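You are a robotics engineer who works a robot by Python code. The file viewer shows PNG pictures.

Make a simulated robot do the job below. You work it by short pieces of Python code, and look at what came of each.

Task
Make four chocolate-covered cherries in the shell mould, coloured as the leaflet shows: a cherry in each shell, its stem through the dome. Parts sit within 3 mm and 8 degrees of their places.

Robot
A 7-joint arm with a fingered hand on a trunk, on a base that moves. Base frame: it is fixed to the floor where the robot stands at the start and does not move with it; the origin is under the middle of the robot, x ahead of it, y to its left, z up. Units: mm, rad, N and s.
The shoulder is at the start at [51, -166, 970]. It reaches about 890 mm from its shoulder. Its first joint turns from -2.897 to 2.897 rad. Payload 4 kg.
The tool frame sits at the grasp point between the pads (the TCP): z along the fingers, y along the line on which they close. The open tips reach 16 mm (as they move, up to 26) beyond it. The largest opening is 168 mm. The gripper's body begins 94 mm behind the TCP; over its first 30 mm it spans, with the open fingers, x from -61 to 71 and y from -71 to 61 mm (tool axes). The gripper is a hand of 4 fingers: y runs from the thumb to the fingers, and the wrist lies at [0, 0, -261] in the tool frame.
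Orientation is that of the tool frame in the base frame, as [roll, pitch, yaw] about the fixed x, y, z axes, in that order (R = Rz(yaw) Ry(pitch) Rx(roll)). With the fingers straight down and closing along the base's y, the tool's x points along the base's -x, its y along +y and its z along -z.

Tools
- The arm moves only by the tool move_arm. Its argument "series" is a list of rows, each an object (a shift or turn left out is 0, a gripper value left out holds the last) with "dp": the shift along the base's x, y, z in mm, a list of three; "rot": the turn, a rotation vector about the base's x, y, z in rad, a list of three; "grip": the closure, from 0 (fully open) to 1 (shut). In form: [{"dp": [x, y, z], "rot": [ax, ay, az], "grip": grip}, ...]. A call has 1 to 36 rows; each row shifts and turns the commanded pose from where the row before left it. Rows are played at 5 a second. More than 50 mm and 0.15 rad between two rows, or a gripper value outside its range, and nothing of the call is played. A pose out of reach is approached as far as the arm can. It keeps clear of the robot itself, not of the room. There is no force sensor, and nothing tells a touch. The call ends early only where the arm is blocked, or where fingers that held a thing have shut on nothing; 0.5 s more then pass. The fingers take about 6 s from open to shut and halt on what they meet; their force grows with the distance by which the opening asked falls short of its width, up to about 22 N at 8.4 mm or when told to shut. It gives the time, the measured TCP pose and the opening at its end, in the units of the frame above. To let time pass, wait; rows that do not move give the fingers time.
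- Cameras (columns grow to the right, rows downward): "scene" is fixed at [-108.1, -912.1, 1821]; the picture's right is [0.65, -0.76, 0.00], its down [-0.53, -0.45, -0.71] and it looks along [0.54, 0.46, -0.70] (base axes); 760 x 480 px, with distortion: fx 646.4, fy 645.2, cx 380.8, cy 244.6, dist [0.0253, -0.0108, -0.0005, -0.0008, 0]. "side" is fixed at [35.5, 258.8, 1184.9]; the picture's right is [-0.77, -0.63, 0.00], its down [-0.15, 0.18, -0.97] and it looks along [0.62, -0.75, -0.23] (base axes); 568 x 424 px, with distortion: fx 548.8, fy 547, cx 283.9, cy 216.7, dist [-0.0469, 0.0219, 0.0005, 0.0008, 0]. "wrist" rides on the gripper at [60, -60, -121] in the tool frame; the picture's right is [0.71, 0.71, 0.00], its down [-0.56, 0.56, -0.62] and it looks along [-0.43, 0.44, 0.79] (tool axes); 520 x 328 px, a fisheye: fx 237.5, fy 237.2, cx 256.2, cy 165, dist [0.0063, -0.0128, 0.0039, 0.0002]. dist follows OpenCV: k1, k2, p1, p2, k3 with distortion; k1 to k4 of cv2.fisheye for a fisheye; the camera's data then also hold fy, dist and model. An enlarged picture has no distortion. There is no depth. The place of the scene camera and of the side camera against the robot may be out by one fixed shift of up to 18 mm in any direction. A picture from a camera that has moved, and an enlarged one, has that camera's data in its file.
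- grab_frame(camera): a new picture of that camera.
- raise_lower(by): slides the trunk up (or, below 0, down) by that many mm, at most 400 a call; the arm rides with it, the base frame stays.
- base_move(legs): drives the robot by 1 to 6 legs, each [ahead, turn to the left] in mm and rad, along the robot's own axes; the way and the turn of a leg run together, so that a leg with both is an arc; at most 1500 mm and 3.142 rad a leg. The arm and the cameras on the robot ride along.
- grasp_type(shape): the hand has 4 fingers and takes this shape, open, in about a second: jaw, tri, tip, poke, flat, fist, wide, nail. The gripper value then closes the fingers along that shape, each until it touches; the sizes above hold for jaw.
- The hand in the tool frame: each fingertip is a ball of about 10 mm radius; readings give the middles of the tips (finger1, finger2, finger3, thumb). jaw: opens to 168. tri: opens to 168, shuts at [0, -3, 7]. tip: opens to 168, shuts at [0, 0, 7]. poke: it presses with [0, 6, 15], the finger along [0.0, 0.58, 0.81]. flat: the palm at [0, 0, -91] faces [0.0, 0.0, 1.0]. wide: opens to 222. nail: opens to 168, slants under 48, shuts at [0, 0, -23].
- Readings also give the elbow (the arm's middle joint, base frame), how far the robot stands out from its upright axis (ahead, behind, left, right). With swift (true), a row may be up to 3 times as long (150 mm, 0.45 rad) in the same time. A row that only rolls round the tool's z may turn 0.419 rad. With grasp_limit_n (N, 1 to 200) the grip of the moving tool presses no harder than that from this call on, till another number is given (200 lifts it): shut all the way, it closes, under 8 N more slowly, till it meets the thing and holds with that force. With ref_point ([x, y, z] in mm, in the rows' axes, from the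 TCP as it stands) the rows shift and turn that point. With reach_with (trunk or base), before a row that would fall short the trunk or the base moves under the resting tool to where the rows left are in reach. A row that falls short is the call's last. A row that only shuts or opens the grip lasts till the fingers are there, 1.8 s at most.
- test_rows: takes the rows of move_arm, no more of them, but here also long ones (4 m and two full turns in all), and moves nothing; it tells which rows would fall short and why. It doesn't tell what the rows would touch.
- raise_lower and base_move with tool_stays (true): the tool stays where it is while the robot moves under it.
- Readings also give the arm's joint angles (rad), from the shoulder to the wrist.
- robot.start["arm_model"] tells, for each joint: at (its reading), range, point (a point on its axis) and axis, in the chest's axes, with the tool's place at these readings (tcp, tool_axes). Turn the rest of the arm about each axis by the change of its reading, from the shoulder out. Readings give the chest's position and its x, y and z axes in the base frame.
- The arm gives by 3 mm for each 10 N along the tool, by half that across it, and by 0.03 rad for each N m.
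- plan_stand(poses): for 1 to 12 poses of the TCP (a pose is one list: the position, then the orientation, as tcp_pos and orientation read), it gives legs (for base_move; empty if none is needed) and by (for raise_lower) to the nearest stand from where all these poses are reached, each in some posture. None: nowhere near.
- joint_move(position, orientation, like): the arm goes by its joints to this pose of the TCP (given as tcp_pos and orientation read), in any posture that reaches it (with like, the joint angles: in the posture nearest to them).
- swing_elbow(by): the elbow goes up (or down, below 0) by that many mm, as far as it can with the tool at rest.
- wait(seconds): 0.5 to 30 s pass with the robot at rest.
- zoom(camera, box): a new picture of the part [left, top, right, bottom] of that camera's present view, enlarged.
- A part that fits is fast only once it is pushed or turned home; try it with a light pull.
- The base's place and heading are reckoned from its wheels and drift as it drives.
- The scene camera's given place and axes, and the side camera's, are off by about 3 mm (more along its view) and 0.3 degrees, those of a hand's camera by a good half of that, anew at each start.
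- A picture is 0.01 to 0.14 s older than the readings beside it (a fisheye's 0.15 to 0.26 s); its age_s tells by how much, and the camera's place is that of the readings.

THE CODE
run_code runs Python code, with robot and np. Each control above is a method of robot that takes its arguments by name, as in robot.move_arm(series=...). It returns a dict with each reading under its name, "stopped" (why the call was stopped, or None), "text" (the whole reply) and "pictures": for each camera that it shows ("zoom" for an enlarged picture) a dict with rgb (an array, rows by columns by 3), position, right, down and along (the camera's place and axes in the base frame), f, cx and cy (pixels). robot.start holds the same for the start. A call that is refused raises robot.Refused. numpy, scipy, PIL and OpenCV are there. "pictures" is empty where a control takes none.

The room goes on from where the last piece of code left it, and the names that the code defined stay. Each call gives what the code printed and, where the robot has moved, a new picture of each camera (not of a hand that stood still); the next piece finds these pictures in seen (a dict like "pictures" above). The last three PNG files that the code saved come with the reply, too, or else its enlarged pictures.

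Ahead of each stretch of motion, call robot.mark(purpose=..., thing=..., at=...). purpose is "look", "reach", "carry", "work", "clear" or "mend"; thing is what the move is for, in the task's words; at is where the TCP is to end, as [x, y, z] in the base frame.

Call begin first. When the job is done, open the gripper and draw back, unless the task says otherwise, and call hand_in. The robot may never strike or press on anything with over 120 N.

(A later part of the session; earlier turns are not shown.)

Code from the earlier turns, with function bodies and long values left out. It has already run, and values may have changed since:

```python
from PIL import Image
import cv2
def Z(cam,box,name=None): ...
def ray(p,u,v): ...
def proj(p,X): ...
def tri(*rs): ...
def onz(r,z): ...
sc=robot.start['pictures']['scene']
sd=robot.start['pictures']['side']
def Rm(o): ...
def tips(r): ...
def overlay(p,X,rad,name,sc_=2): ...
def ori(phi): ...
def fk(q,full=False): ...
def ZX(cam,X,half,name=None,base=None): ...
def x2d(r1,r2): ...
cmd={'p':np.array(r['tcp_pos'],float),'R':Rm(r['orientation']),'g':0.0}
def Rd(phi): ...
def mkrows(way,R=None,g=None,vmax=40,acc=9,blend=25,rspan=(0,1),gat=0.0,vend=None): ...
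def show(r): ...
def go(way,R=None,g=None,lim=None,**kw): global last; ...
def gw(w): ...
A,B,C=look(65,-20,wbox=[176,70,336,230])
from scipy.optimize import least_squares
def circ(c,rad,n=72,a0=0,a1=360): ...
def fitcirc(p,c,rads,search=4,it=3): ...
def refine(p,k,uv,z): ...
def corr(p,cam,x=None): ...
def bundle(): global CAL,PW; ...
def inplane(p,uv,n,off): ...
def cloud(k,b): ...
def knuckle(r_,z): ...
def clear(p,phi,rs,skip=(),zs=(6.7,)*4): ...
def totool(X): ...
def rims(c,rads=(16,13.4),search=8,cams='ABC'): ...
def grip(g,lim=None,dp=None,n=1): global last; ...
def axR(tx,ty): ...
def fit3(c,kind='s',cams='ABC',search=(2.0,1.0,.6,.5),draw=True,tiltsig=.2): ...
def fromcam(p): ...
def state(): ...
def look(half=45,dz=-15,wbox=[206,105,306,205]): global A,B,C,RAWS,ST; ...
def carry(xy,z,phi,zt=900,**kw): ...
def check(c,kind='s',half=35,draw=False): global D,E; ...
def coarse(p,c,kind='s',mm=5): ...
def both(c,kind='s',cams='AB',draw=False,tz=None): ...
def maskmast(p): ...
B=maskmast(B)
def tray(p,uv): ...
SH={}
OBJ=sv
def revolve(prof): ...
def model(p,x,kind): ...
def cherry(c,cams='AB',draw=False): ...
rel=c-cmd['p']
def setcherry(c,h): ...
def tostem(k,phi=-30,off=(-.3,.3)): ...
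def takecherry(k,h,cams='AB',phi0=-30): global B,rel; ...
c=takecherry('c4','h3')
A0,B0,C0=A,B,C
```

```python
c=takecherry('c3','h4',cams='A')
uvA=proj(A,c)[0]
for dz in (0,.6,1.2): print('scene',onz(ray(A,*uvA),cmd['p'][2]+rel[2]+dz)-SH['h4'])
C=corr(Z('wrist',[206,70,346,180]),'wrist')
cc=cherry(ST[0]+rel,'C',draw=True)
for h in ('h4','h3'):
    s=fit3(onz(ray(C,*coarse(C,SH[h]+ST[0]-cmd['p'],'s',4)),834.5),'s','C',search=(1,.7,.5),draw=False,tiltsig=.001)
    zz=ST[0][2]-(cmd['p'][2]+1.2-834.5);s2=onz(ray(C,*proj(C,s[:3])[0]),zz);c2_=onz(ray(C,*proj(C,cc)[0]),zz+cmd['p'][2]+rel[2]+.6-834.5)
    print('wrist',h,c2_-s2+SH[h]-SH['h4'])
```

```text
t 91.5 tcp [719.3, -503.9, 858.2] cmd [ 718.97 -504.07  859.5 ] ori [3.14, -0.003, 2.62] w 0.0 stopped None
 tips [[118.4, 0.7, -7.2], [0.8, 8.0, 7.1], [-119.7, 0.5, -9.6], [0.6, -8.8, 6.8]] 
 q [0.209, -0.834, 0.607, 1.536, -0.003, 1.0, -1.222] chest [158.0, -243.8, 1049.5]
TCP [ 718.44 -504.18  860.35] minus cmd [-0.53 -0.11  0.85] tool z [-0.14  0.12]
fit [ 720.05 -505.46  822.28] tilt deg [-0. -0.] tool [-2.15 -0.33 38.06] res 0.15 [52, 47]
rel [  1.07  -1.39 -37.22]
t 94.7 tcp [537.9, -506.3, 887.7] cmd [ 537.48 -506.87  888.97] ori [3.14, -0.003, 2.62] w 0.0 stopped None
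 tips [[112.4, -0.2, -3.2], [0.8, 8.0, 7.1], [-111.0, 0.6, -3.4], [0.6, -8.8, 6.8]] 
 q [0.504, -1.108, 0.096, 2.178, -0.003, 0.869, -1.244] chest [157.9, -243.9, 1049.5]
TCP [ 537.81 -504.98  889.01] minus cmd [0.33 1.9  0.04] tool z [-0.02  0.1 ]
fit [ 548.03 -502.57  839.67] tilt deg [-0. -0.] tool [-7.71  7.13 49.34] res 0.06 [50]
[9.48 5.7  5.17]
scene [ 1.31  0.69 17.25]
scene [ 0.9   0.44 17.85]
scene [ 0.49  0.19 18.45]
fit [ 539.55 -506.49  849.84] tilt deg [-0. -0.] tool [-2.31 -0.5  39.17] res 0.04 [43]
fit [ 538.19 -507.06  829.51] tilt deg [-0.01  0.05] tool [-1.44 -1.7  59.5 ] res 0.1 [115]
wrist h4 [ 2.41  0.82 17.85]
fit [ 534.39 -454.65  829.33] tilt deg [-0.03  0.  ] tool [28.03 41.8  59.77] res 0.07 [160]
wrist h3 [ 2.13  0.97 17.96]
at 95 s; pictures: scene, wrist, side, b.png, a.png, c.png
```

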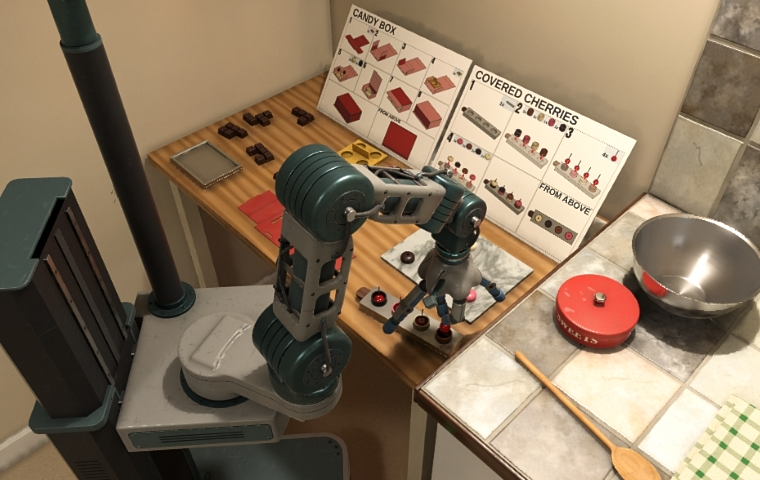

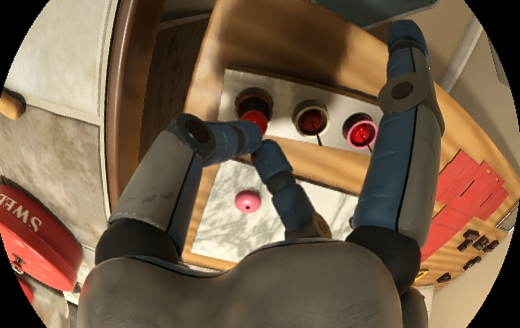

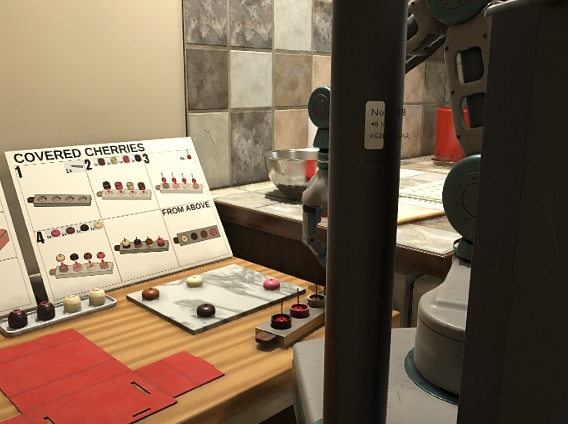

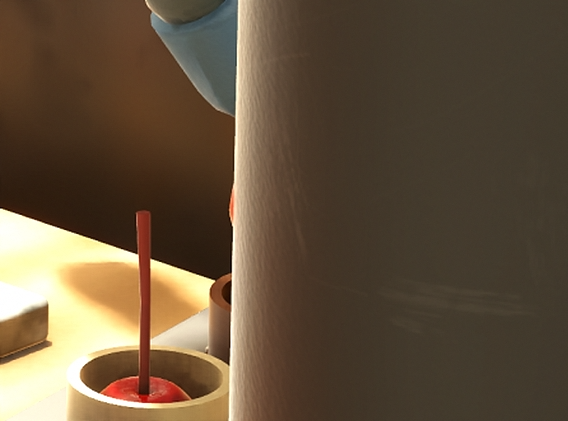

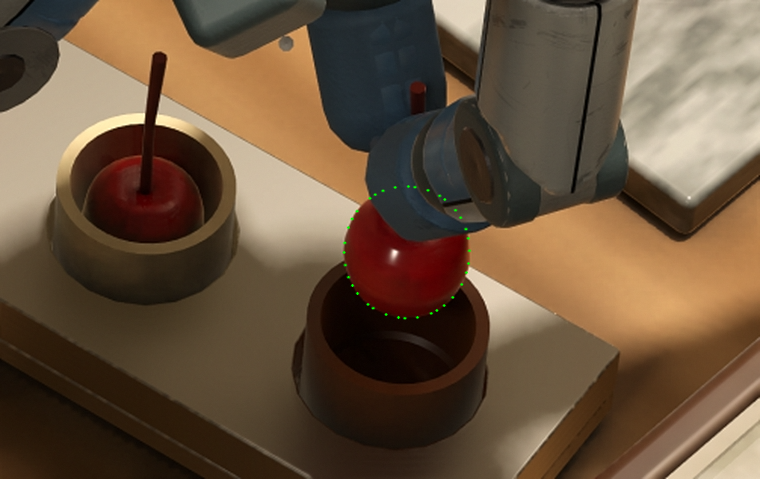

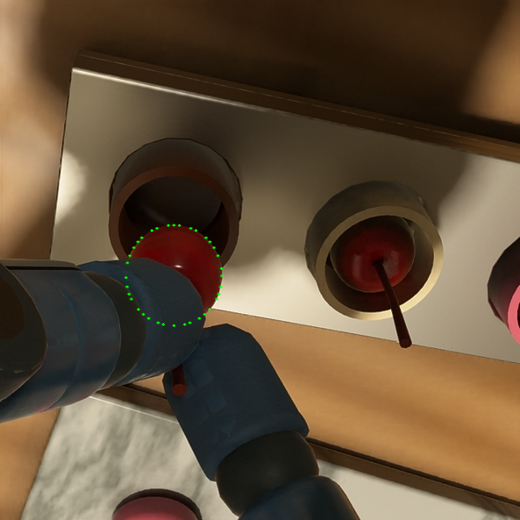

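```python
c=np.r_[SH['h4'][:2]+[1.5,.7],851.7]
setcherry(c,'h4')
robot.mark(purpose='clear',thing='cherry',at=cmd['p'].tolist())
grip(gw(16))
OBJ['c3']=np.r_[SH['h4'][:2],811]
look(35,-15,wbox=[216,100,296,180]);A4,B4,C4,ST4=A,B,C,ST
for k,h in (('d_white','h1'),('d_dark','h2'),('d_milk','h3'),('d_pink','h4')):
    print(h,[(phi,)+clear(np.r_[PW[h][:2],845],phi,[31]*4,[o for o in OBJ if np.linalg.norm(OBJ[o][:2]-PW[h][:2])<5]) for phi in range(-65,-15,5)])
```

```text
t 96.0 tcp [536.1, -505.5, 859.2] cmd [ 535.98 -507.57  859.87] ori [3.14, -0.004, 2.62] w 0.0 stopped None
 tips [[112.4, -0.2, -3.2], [0.8, 8.0, 7.1], [-111.0, 0.6, -3.4], [0.6, -8.8, 6.8]] 
 q [0.508, -1.107, 0.159, 2.22, -0.003, 0.766, -1.25] chest [157.9, -243.8, 1049.5]
t 97.3 tcp [535.0, -505.9, 858.4] cmd [ 535.98 -507.57  859.87] ori [3.14, -0.003, 2.62] w 15.4 stopped None
 tips [[122.4, -0.8, -12.2], [-1.0, 17.7, 7.2], [-123.5, -0.1, -12.0], [-0.2, -18.2, 7.7]] 
 q [0.508, -1.107, 0.162, 2.22, -0.002, 0.761, -1.25] chest [158.0, -243.9, 1049.5]
TCP [ 535.42 -508.19  860.05] minus cmd [-0.56 -0.61  0.18] tool z [-0.05  0.06]
h1 [(-65, -0.1, 's_pink'), (-60, 1.9, 's_pink'), (-55, 4.1, 's_pink'), (-50, 6.5, 's_pink'), (-45, 9.1, 's_pink'), (-40, 10.1, 's_pink'), (-35, 7.5, 's_pink'), (-30, 5.1, 's_pink'), (-25, 2.8, 's_pink'), (-20, 0.6, 's_pink')]
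h2 [(-65, -0.3, 's_dark'), (-60, 1.7, 's_dark'), (-55, 3.9, 's_dark'), (-50, 6.4, 's_dark'), (-45, 9.0, 's_dark'), (-40, 10.0, 's_dark'), (-35, 7.4, 's_dark'), (-30, 5.0, 's_dark'), (-25, 2.6, 's_dark'), (-20, 0.4, 's_dark')]
h3 [(-65, -0.1, 's_milk'), (-60, 1.9, 's_milk'), (-55, 4.1, 's_milk'), (-50, 6.5, 's_milk'), (-45, 9.1, 's_milk'), (-40, 9.9, 's_milk'), (-35, 7.4, 's_milk'), (-30, 4.9, 's_milk'), (-25, 2.7, 's_milk'), (-20, 0.4, 's_milk')]
h4 [(-65, -0.1, 's_white'), (-60, 1.9, 's_white'), (-55, 4.1, 's_white'), (-50, 6.5, 's_white'), (-45, 9.1, 's_white'), (-40, 9.9, 's_white'), (-35, 7.4, 's_white'), (-30, 4.9, 's_white'), (-25, 2.7, 's_white'), (-20, 0.4, 's_white')]
at 97 s; pictures: scene, wrist, side, a.png, b.png, c.png
```

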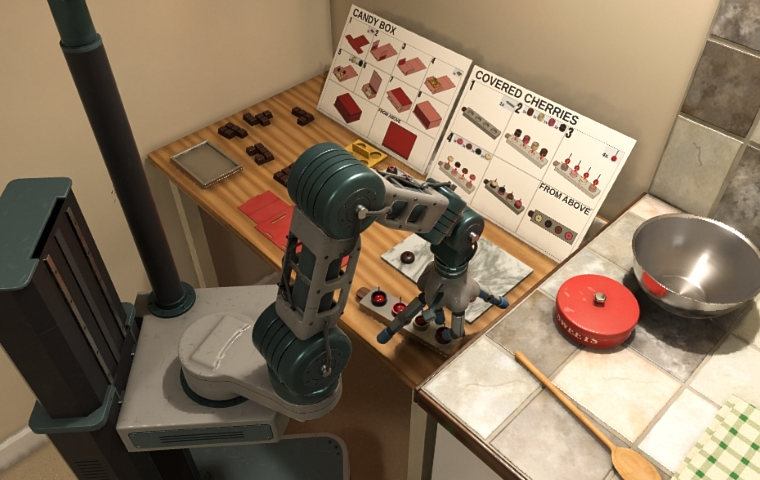

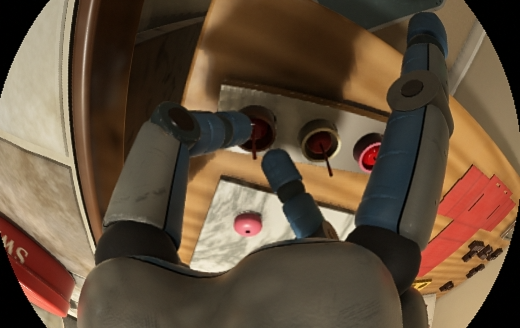

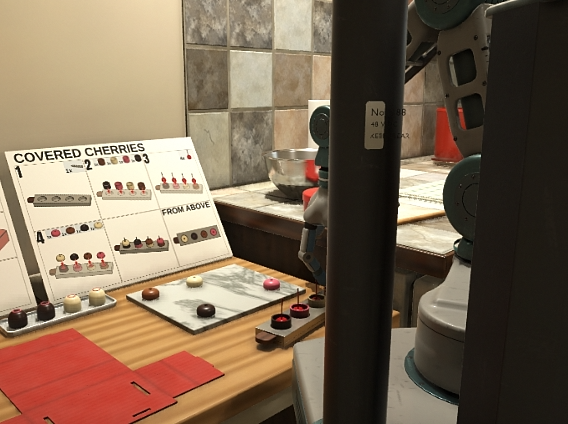

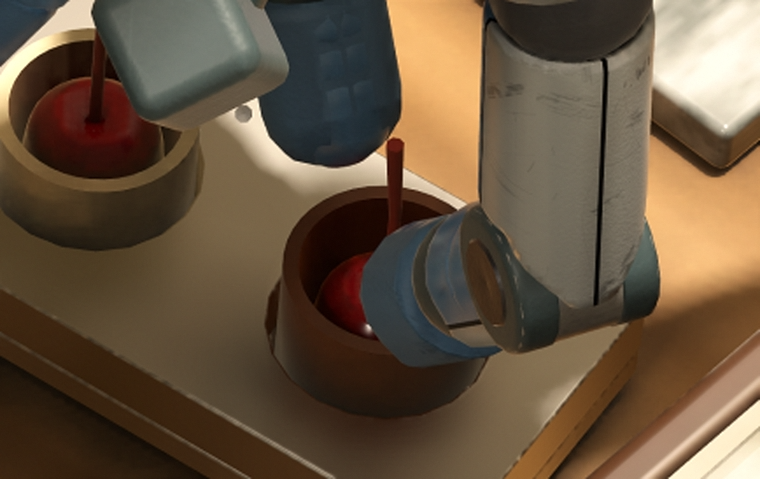

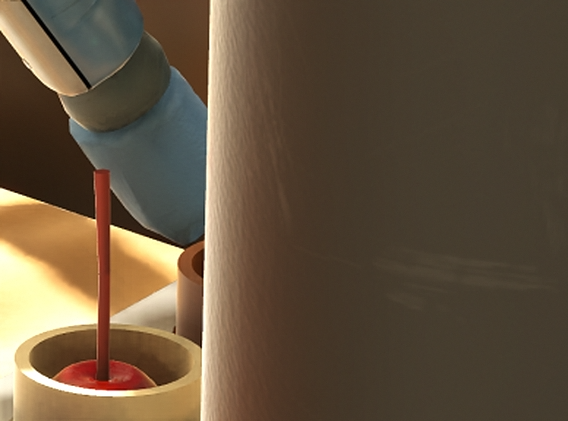

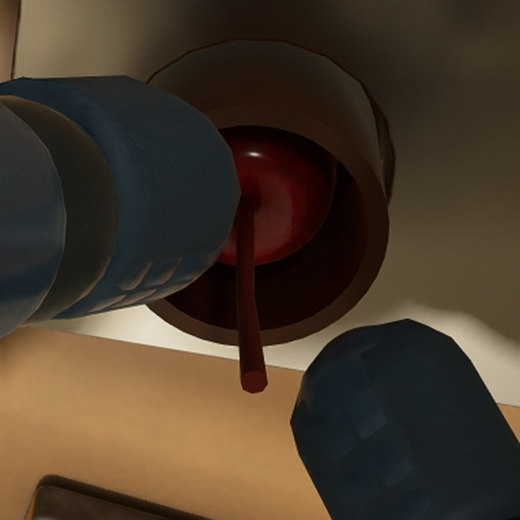

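```python
robot.mark(purpose='clear',thing='cherry',at=[600,-460,915])
go([cmd['p']+[0,0,50],[600,-460,915]],Rd(-28),rspan=(.4,1),vmax=30,acc=7,blend=18)
robot.mark(purpose='reach',thing='white dome',at=[*PW['d_white'][:2],828])
last=robot.grasp_type(shape='jaw');show(last)
e=np.r_[PW['d_white'][:2]+[-.3,.4],832]
go([np.r_[e[:2],895],e],g=gw(44),vmax=14,acc=6,vend=4,blend=35,lim=2)
look(35,-10,wbox=[211,100,301,190])
```

```text
t 99.5 tcp [600.6, -459.0, 913.1] cmd [ 600. -460.  915.] ori [-3.138, 0.0, 2.657] w 14.7 stopped None
 tips [[124.3, 0.2, -12.4], [-0.7, 17.2, 7.5], [-123.9, 0.2, -11.9], [-0.2, -18.2, 7.7]] 
 q [0.333, -1.072, 0.15, 2.009, 0.003, 0.986, -1.148] chest [158.0, -243.8, 1049.5]
t 100.4 tcp [600.5, -459.1, 913.2] cmd [ 600. -460.  915.] ori [-3.14, 0.002, 2.657] w 167.2 stopped None
 tips [[93.4, -0.3, 6.9], [-0.6, 91.6, 7.8], [-94.6, 0.0, 5.6], [0.0, -91.6, 6.4]] 
 q [0.335, -1.073, 0.148, 2.011, 0.002, 0.984, -1.148] chest [158.0, -243.8, 1049.5]
t 104.9 tcp [783.3, -400.9, 830.7] cmd [ 780.75 -400.43  832.  ] ori [-3.14, 0.002, 2.657] w 45.1 stopped None
 tips [[31.0, 0.0, 5.9], [-0.2, 30.6, 6.4], [-31.8, -0.4, 6.9], [-0.3, -32.1, 6.5]] 
 q [0.0, -0.817, 0.759, 1.379, 0.002, 1.004, -1.072] chest [158.1, -243.7, 1049.9]
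TCP [ 782.14 -400.37  832.43] minus cmd [1.39 0.05 0.43] tool z [-0.04 -0.04]
at 105 s; pictures: scene, wrist, side, a.png, b.png, c.png
```

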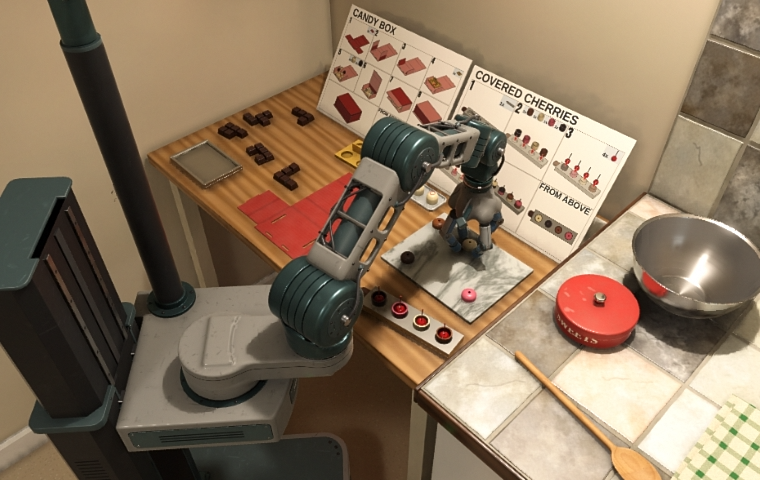

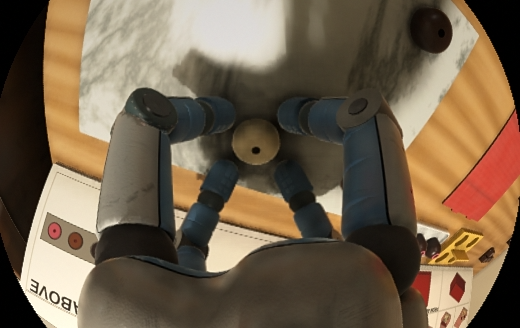

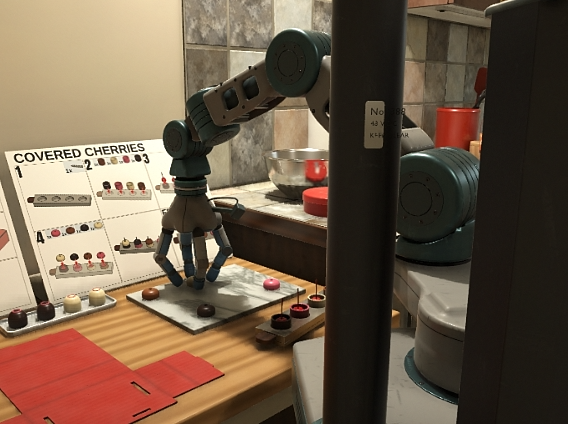

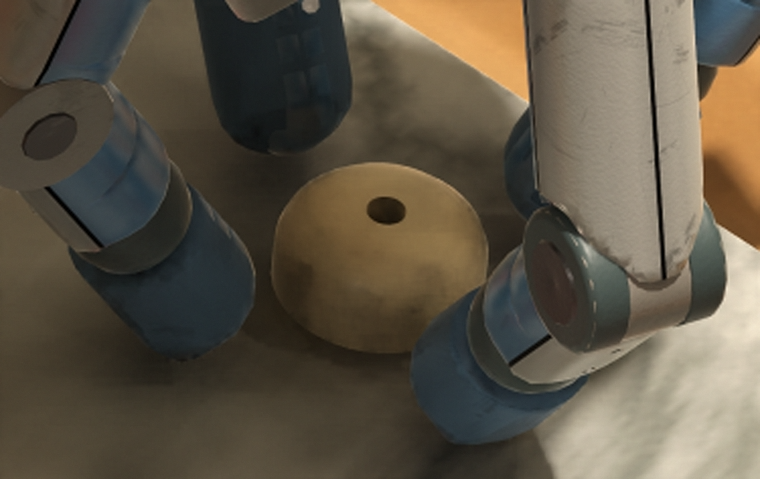

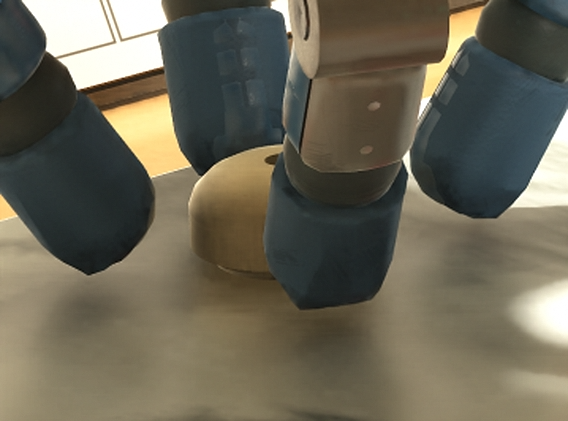

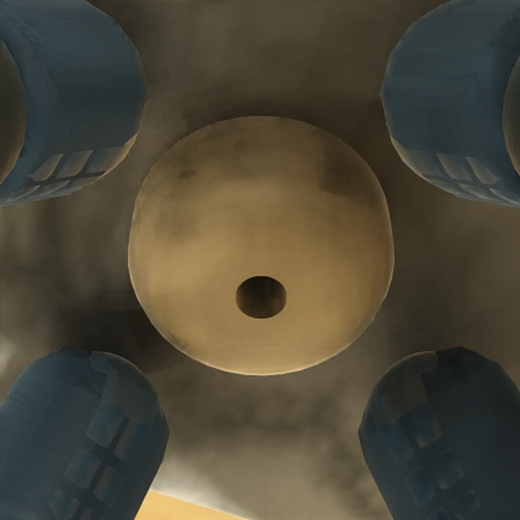

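```python
def fb(x):
    T=np.r_[781.3+x[0]*.75,-400.6+x[0]*.66,x[1]];R=Rd(-28);r_,w=x[2],x[3]
    P=T+np.array([[w,r_,0],[w,-r_,0],[r_,w,0],[r_,-w,0]])@R.T
    return (proj(B,P)-np.array([[90,275],[497,218],[303,310],[372,300]])).ravel()
s=least_squares(fb,[0,816,33,6]);print(s.x,s.fun)
print('hole in tool',[onz(tray(C,(261,297)),z) for z in (1,2,3,4)])
D=corr(ZX('scene',[547,-430,845],85,'a.png',sc),'scene');E=corr(ZX('side',[545,-405,845],40,'b.png',sd),'side')
F=corr(ZX('side',PW['d_dark']+[14,-1,-9],18,'c.png',sd),'side');print(proj(F,PW['d_dark']),((PW['d_dark']-F['position'])@F['along'])/F['f'])
```

```text
[ -0.9  816.28  34.69   5.76] [-0.89  0.   -0.9   1.06  0.8  -0.62  0.94 -0.4 ]
hole in tool [array([ 0.47, -0.61,  1.  ]), array([-0.01, -0.12,  2.  ]), array([-0.5 ,  0.36,  3.  ]), array([-0.98,  0.85,  4.  ])]
[[272.19 132.62]] 0.1087678502848425
at 105 s; pictures: a.png, b.png, c.png
```

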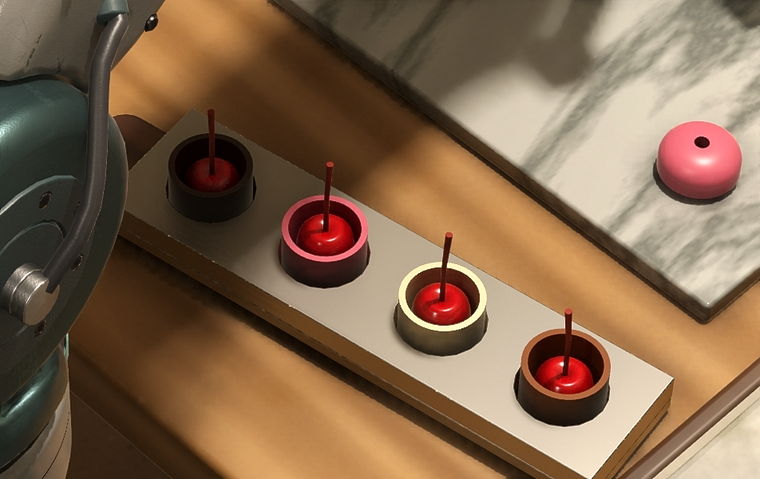

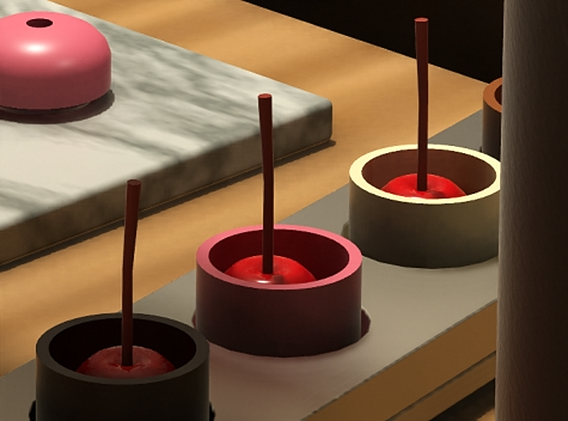

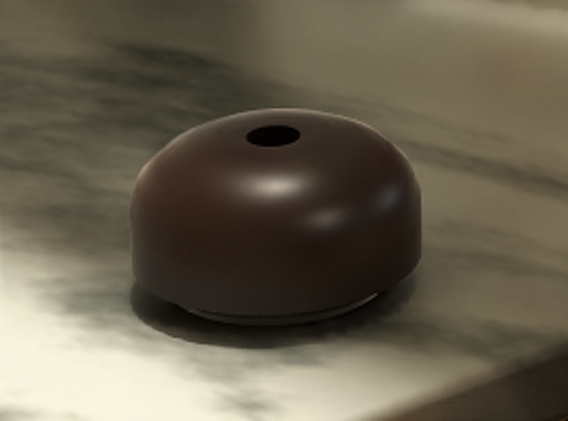

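```python
STEM={}
for h,a,b,a2,b2 in (('h1',(211,111),(133.5,181.5),(211.5,173),(126.5,364)),('h2',(329.5,163.5),(264,95.5),(326,231),(267.5,272)),('h3',(448,234),(420.5,19.5),(442,300),(422,189))):
    STEM[h],e=tri(ray(D,*a),ray(E,*b));print(h,STEM[h],STEM[h]-SH[h],e[0],'base',tri(ray(D,*a2),ray(E,*b2))[0]-SH[h])
zt_=np.mean([s[2] for s in STEM.values()]);STEM['h4']=onz(ray(D,568,311),zt_);print(STEM['h4']-SH['h4'],onz(ray(D,565.5,373),830)-SH['h4'])
go([cmd['p']+[0,0,-3.2]],vmax=2,acc=2)
grip(gw(27),2,n=3)
look(35,-10,wbox=[211,100,301,190])
```

```text
h1 [ 526.95 -354.64  866.53] [-1.08 -1.38 32.01] 0.17741143005129192 base [-0.18 -0.75 -3.38]
h2 [ 535.1  -403.46  866.57] [ 3.1   0.91 32.02] 0.17747215928194573 base [ 1.89  0.53 -3.61]
h3 [ 536.59 -455.89  866.62] [ 2.1   0.99 32.01] 0.08309407531404127 base [ 1.02  0.86 -3.44]
[-2.45 -0.19 32.07] [-0.22 -0.54 -4.5 ]
t 105.8 tcp [782.2, -401.0, 827.6] cmd [ 780.75 -400.43  828.8 ] ori [-3.14, 0.002, 2.657] w 45.1 stopped None
 tips [[31.0, 0.0, 5.9], [-0.2, 30.6, 6.4], [-31.8, -0.4, 6.9], [-0.3, -32.1, 6.5]] 
 q [0.0, -0.815, 0.764, 1.379, 0.002, 0.998, -1.072] chest [158.1, -243.8, 1049.9]
t 107.4 tcp [782.2, -401.0, 827.7] cmd [ 780.75 -400.43  828.8 ] ori [-3.14, 0.002, 2.657] w 31.0 stopped None
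 tips [[23.5, 0.0, 5.8], [-0.4, 24.1, 5.8], [-22.6, -0.2, 5.5], [-0.3, -23.5, 6.5]] 
 q [0.0, -0.815, 0.764, 1.379, 0.002, 0.998, -1.072] chest [158.1, -243.8, 1049.9]
TCP [ 781.95 -399.93  829.29] minus cmd [1.2  0.49 0.49] tool z [-0.12 -0.08]
at 107 s; pictures: scene, wrist, side, a.png, b.png, c.png
```

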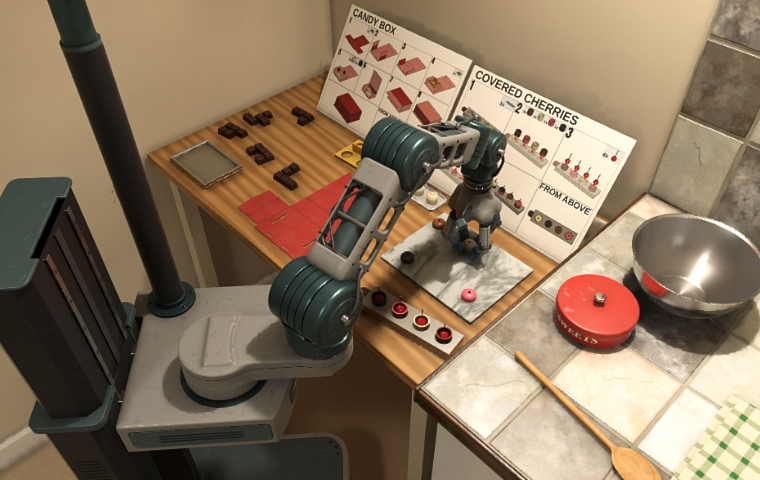

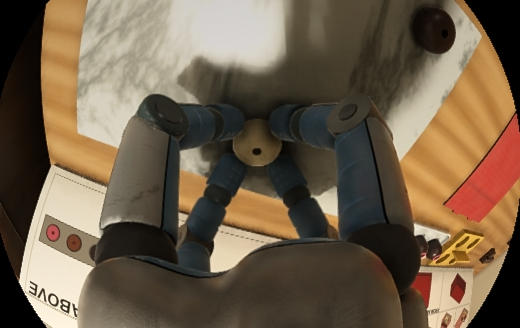

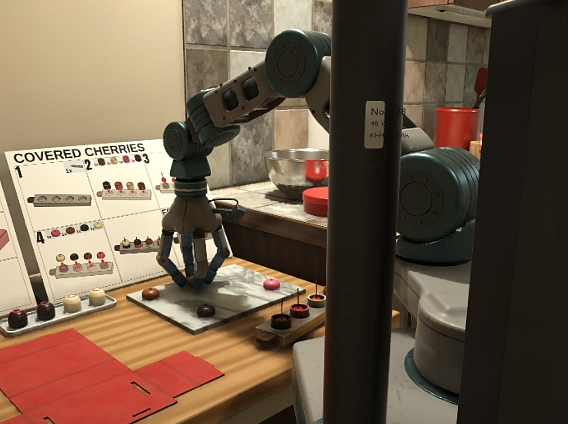

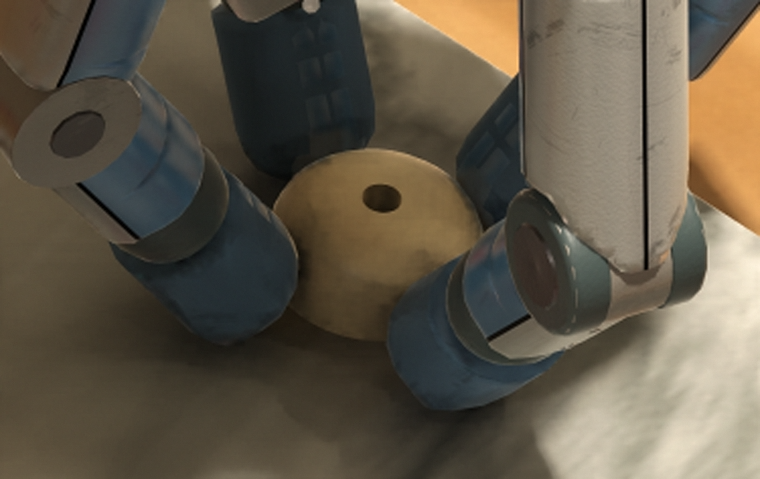

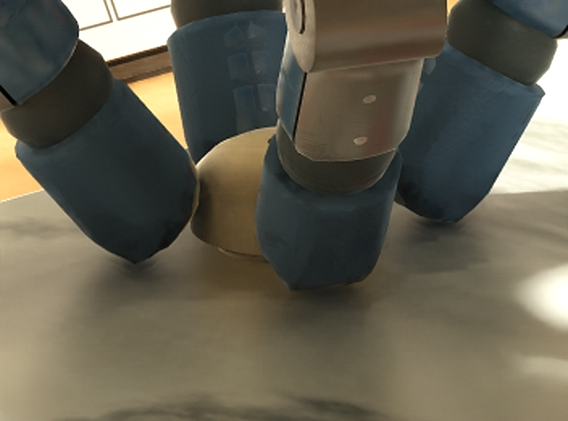

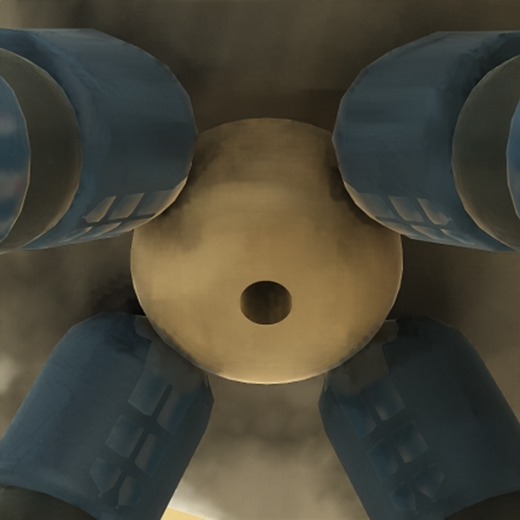

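```python
def hole(p,c,search=3):
    uv=coarse(p,c,'d',search);x,e,n=fitcirc(p,onz(ray(p,*uv),c[2]),[2.95],3);return proj(p,x)[0]
u0=hole(C,ST[0]+[0,0,1]);w0=onz(ray(A,*hole(A,PW['d_white'])),829.9);rel=w0-cmd['p'];print(u0,w0,rel)
robot.mark(purpose='carry',thing='white dome',at=[*SH['h1'][:2],848])
go([cmd['p']+[0,0,10]],vmax=5,acc=3)
look(35,-10,wbox=[211,100,301,190]);print(hole(C,ST[0]+[0,0,1])-u0)
```

```text
[265.47 302.58] [ 780.03 -400.89  829.9 ] [-0.71 -0.47  1.1 ]
t 108.4 tcp [780.4, -401.1, 836.7] cmd [ 780.75 -400.43  838.8 ] ori [-3.14, 0.002, 2.657] w 32.2 stopped None
 tips [[23.5, 0.0, 5.8], [-0.4, 24.1, 5.8], [-22.6, -0.2, 5.5], [-0.3, -23.5, 6.5]] 
 q [-0.002, -0.813, 0.747, 1.375, 0.003, 1.019, -1.072] chest [158.0, -243.8, 1049.9]
TCP [ 780.56 -401.1   838.56] minus cmd [-0.19 -0.67 -0.24] tool z [-0.04 -0.17]
[1.39 1.78]
at 108 s; pictures: scene, wrist, side, a.png, b.png, c.png
```

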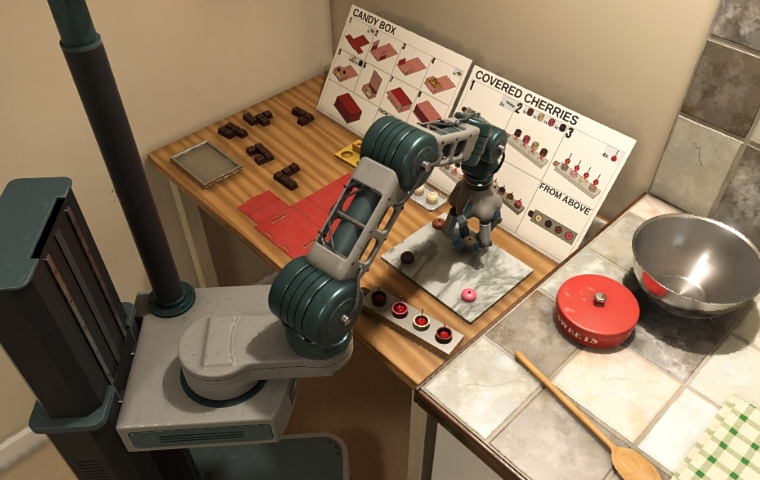

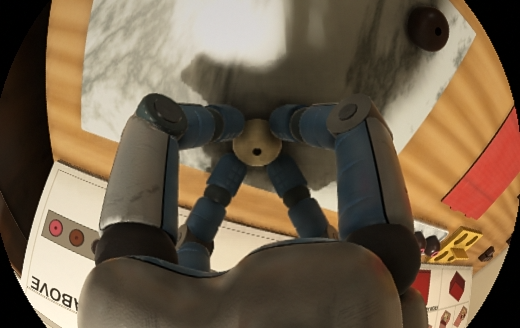

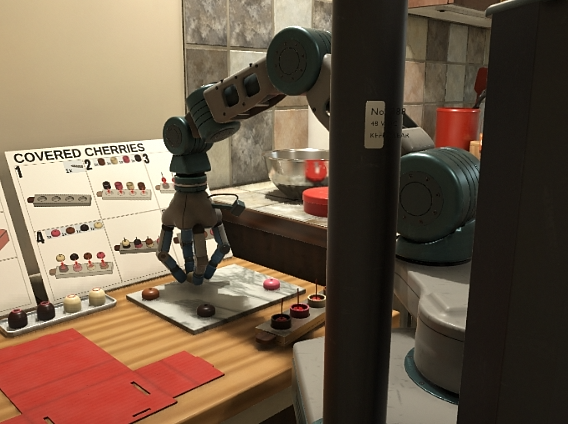

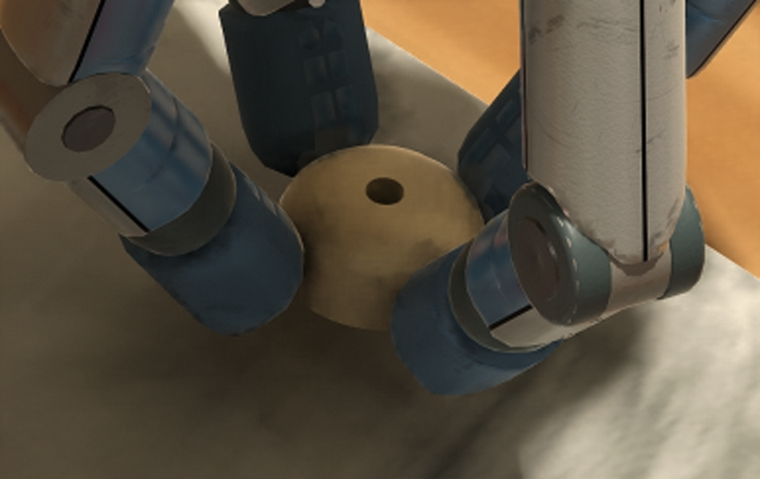

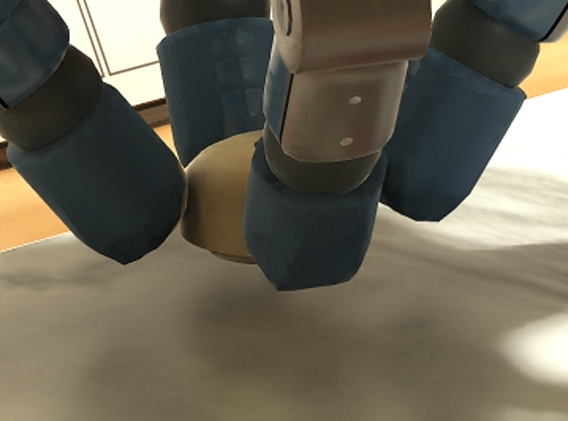

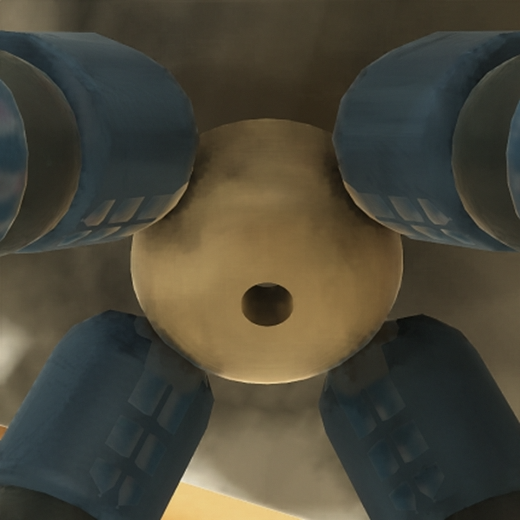

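```python
e=np.r_[STEM['h1'][:2],887.5]-rel
carry(e[:2],e[2],-28,zt=898,vmax=28,acc=5,vend=5,blend=[35,10])
look(35,-15,wbox=[211,90,301,180])
hz=cmd['p'][2]+rel[2];w=onz(ray(A,*hole(A,cmd['p']+rel)),hz);print(w,w-STEM['h1'])
```

```text
t 112.1 tcp [527.6, -354.5, 885.2] cmd [ 527.67 -354.18  886.4 ] ori [-3.14, 0.002, 2.657] w 32.1 stopped None
 tips [[23.5, 0.0, 5.8], [-0.4, 24.1, 5.8], [-22.6, -0.2, 5.5], [-0.3, -23.5, 6.5]] 
 q [0.281, -1.391, -0.03, 2.344, 0.002, 0.829, -0.775] chest [158.0, -243.8, 1049.9]
TCP [ 526.77 -353.89  886.49] minus cmd [-0.9   0.29  0.09] tool z [-0.26 -0.08]
[ 526.4  -355.07  887.5 ] [-0.55 -0.42 20.97]
at 112 s; pictures: scene, wrist, side, a.png, b.png, c.png
```

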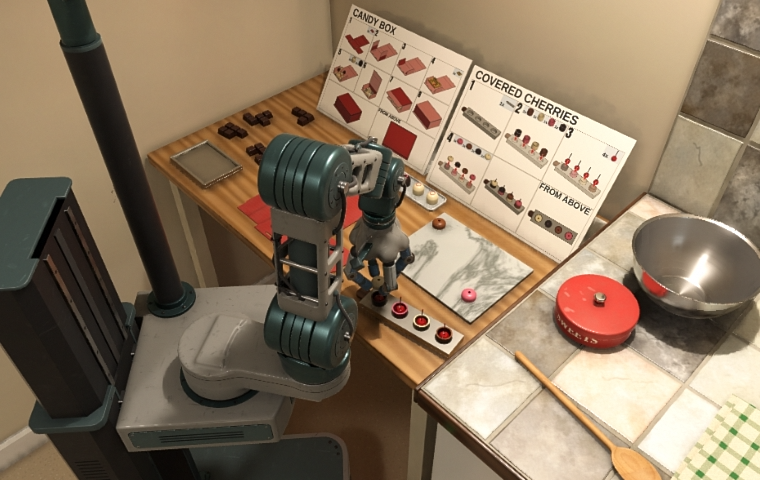

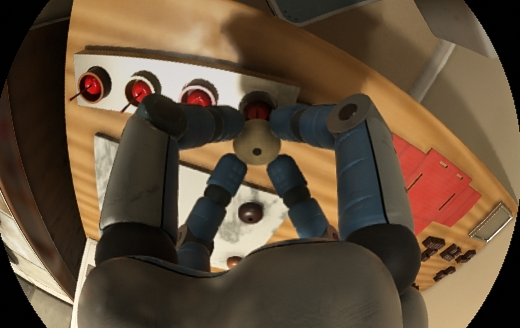

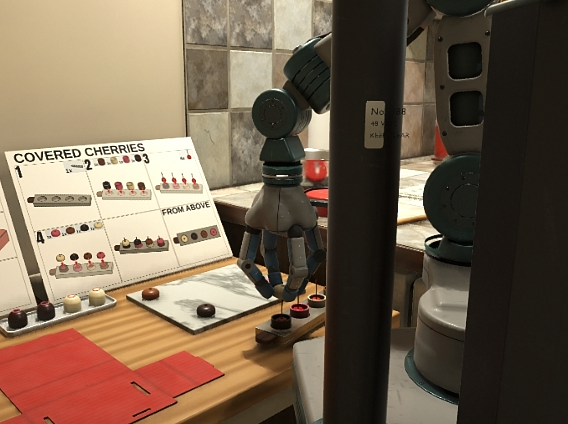

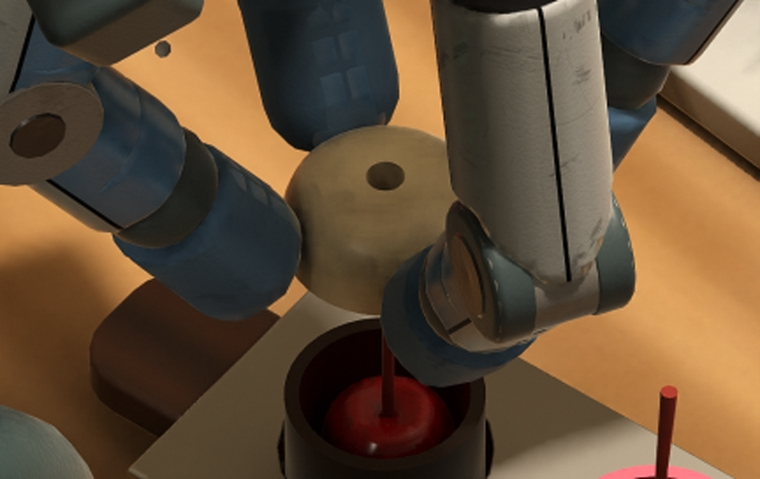

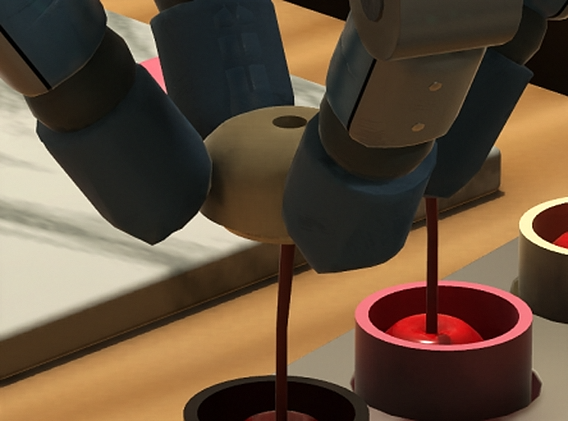

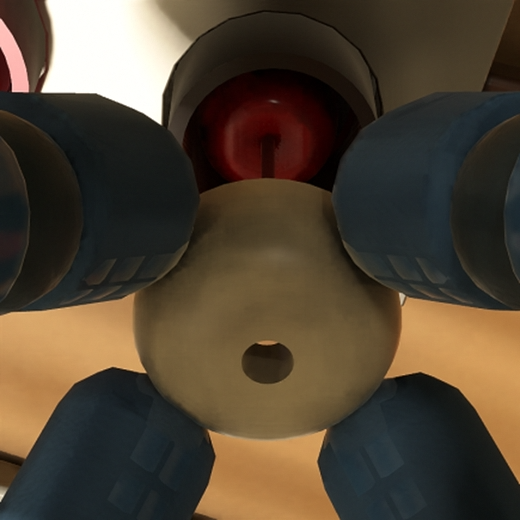

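```python
w,e=tri(ray(A,*hole(A,cmd['p']+rel)),ray(B,*hole(B,cmd['p']+rel)));print(w,e,w-STEM['h1'],'rel',w-cmd['p'])
C=corr(Z('wrist',[211,100,301,190],'c.png'),'wrist');print(hole(C,ST[0]+[0,0,1])-u0)
DM=revolve([(-14.6,16),(-8.5,16),(-6.5,15.6),(-4.5,14.3),(-3,12.5),(-1.5,9.5),(-.5,6),(0,3)])
def outline(p,x,name):
    im=p['rgb'].copy();uv=proj(p,x[:3]+DM@axR(x[3],x[4]).T);t=np.radians(np.arange(0,360,8));nr=np.c_[np.cos(t),np.sin(t)]
    for u in np.vstack([uv[(uv@nr.T).argmax(0)],proj(p,circ(x[:3],3,12))]): cv2.circle(im,tuple(int(round(t*16)) for t in u),12,(0,255,0),-1,cv2.LINE_AA,4)
    Image.fromarray(im).save(name)
outline(A,np.r_[w,0,0],'a.png');outline(B,np.r_[w,0,0],'b.png')
```

```text
[ 526.77 -354.69  886.67] [np.float64(0.17980776528821937), np.float64(0.17980776528845102)] [-0.19 -0.05 20.14] rel [-0.9  -0.51  0.27]
[1.98 1.46]
at 112 s; pictures: c.png, a.png, b.png
```

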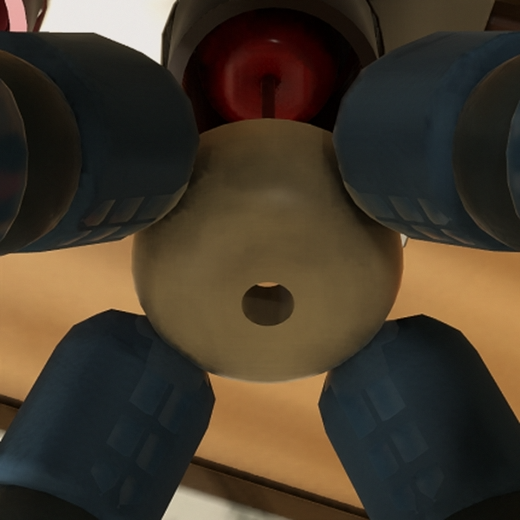

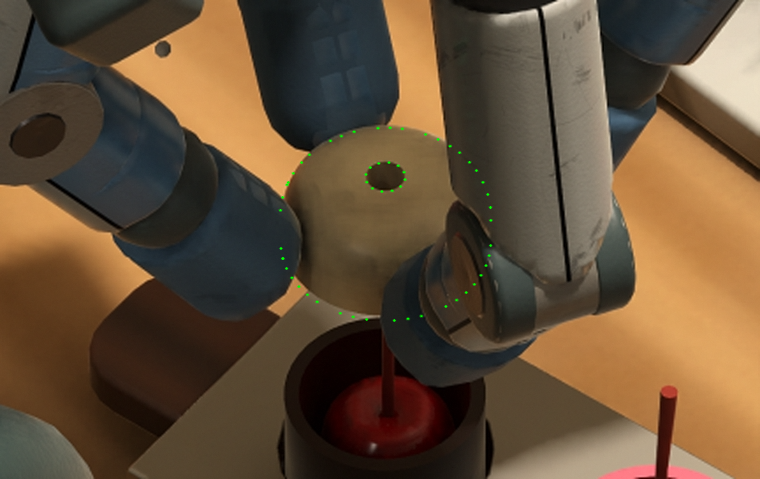

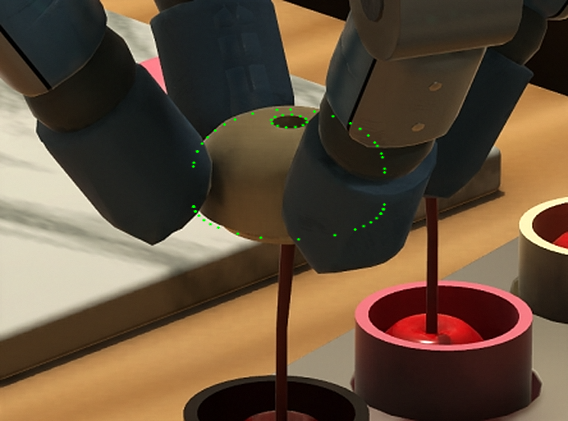

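```python
def thread(w,h,bias):
    d=np.r_[STEM[h][:2]+bias-w[:2],0]
    go([cmd['p']+d+[0,0,-5],cmd['p']+d+[0,0,863-w[2]]],vmax=5,acc=4,vend=4,blend=3)
    look(35,-10,wbox=[211,100,301,190])
rel=w-cmd['p']
thread(w,'h1',[.25,.2])
w,e=tri(ray(A,*hole(A,cmd['p']+rel,1.5)),ray(B,*hole(B,cmd['p']+rel,1.5)));print(w,e,w-SH['h1'],'pred',cmd['p']+rel-SH['h1'])
```

```text
t 113.7 tcp [528.7, -352.4, 861.8] cmd [ 528.1  -353.93  862.73] ori [-3.14, 0.0, 2.657] w 32.1 stopped None
 tips [[23.5, 0.0, 5.8], [-0.4, 24.1, 5.8], [-22.6, -0.2, 5.5], [-0.3, -23.5, 6.5]] 
 q [0.272, -1.386, 0.033, 2.374, 0.002, 0.738, -0.775] chest [158.0, -243.8, 1049.9]
TCP [ 528.4  -352.98  861.7 ] minus cmd [ 0.3   0.95 -1.03] tool z [-0.09 -0.16]
[ 527.57 -353.56  863.63] [np.float64(0.08773972564381453), np.float64(0.08773972564366878)] [-0.46 -0.29 29.12] pred [-0.83 -1.18 28.49]
at 114 s; pictures: scene, wrist, side, a.png, b.png, c.png
```

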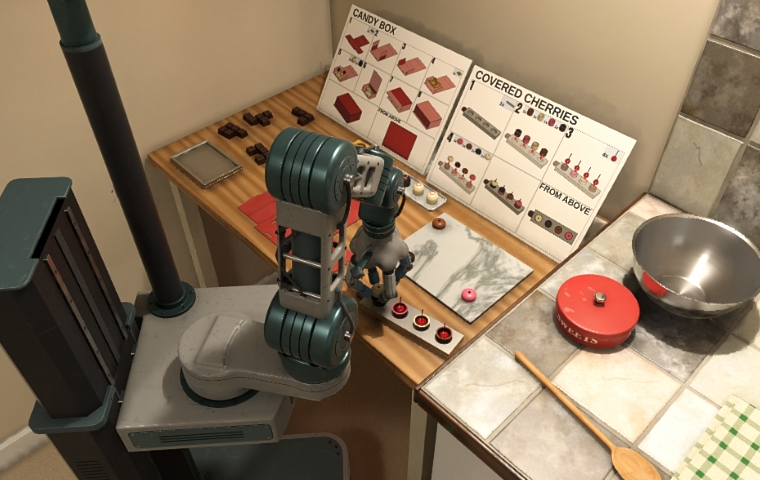

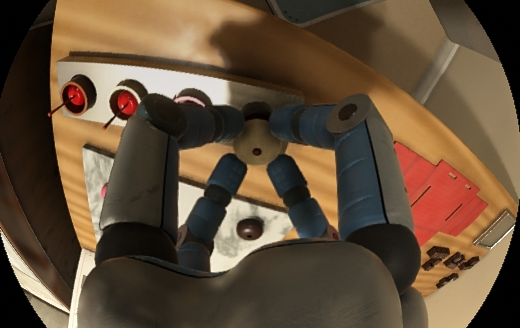

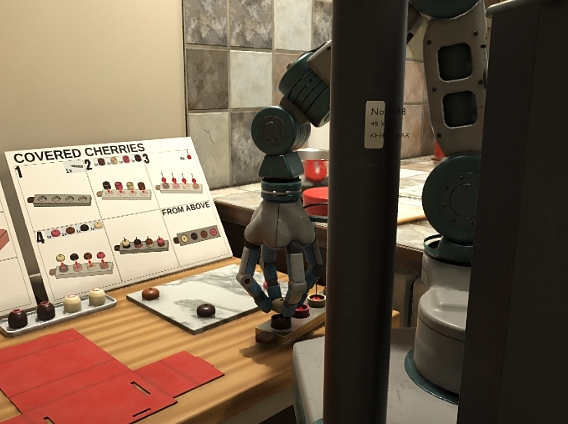

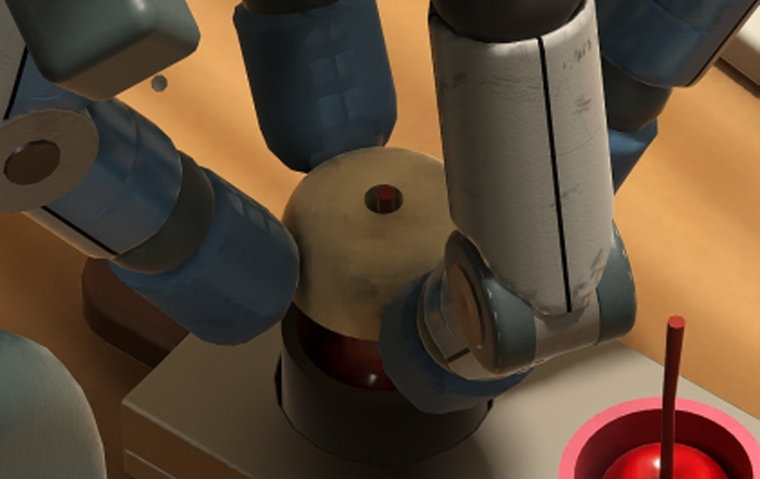

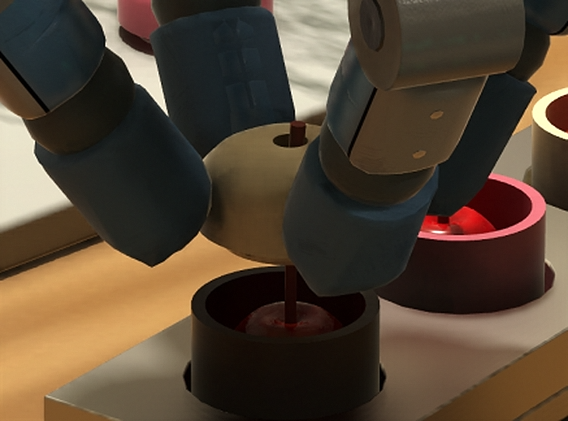

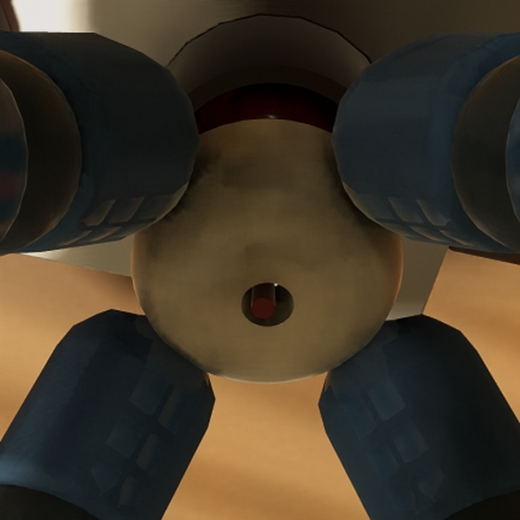

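```python
rel=w-cmd['p']
go([cmd['p']+[.1,0,848.5-w[2]]],vmax=5,acc=4,vend=2)
look(35,-10,wbox=[211,100,301,190])
w,e=tri(ray(A,*hole(A,cmd['p']+rel,1.5)),ray(B,*hole(B,cmd['p']+rel,1.5)));print(w,e,w-SH['h1'],'pred',cmd['p']+rel-SH['h1'],hole(C,ST[0]+[0,0,1])-u0)
```

```text
t 115.1 tcp [528.1, -353.4, 846.5] cmd [ 528.2  -353.93  847.6 ] ori [-3.14, 0.002, 2.657] w 32.1 stopped None
 tips [[23.5, 0.0, 5.8], [-0.4, 24.1, 5.8], [-22.6, -0.2, 5.5], [-0.3, -23.5, 6.5]] 
 q [0.271, -1.379, 0.077, 2.389, 0.002, 0.677, -0.777] chest [158.0, -243.8, 1050.0]
TCP [ 528.59 -353.62  846.62] minus cmd [ 0.39  0.31 -0.98] tool z [-0.03 -0.11]
[ 528.07 -354.32  848.59] [np.float64(0.04624162822101573), np.float64(0.046241628220945484)] [ 0.03 -1.05 14.07] pred [-0.36 -0.29 13.99] [1.58 2.01]
at 115 s; pictures: scene, wrist, side, a.png, b.png, c.png
```

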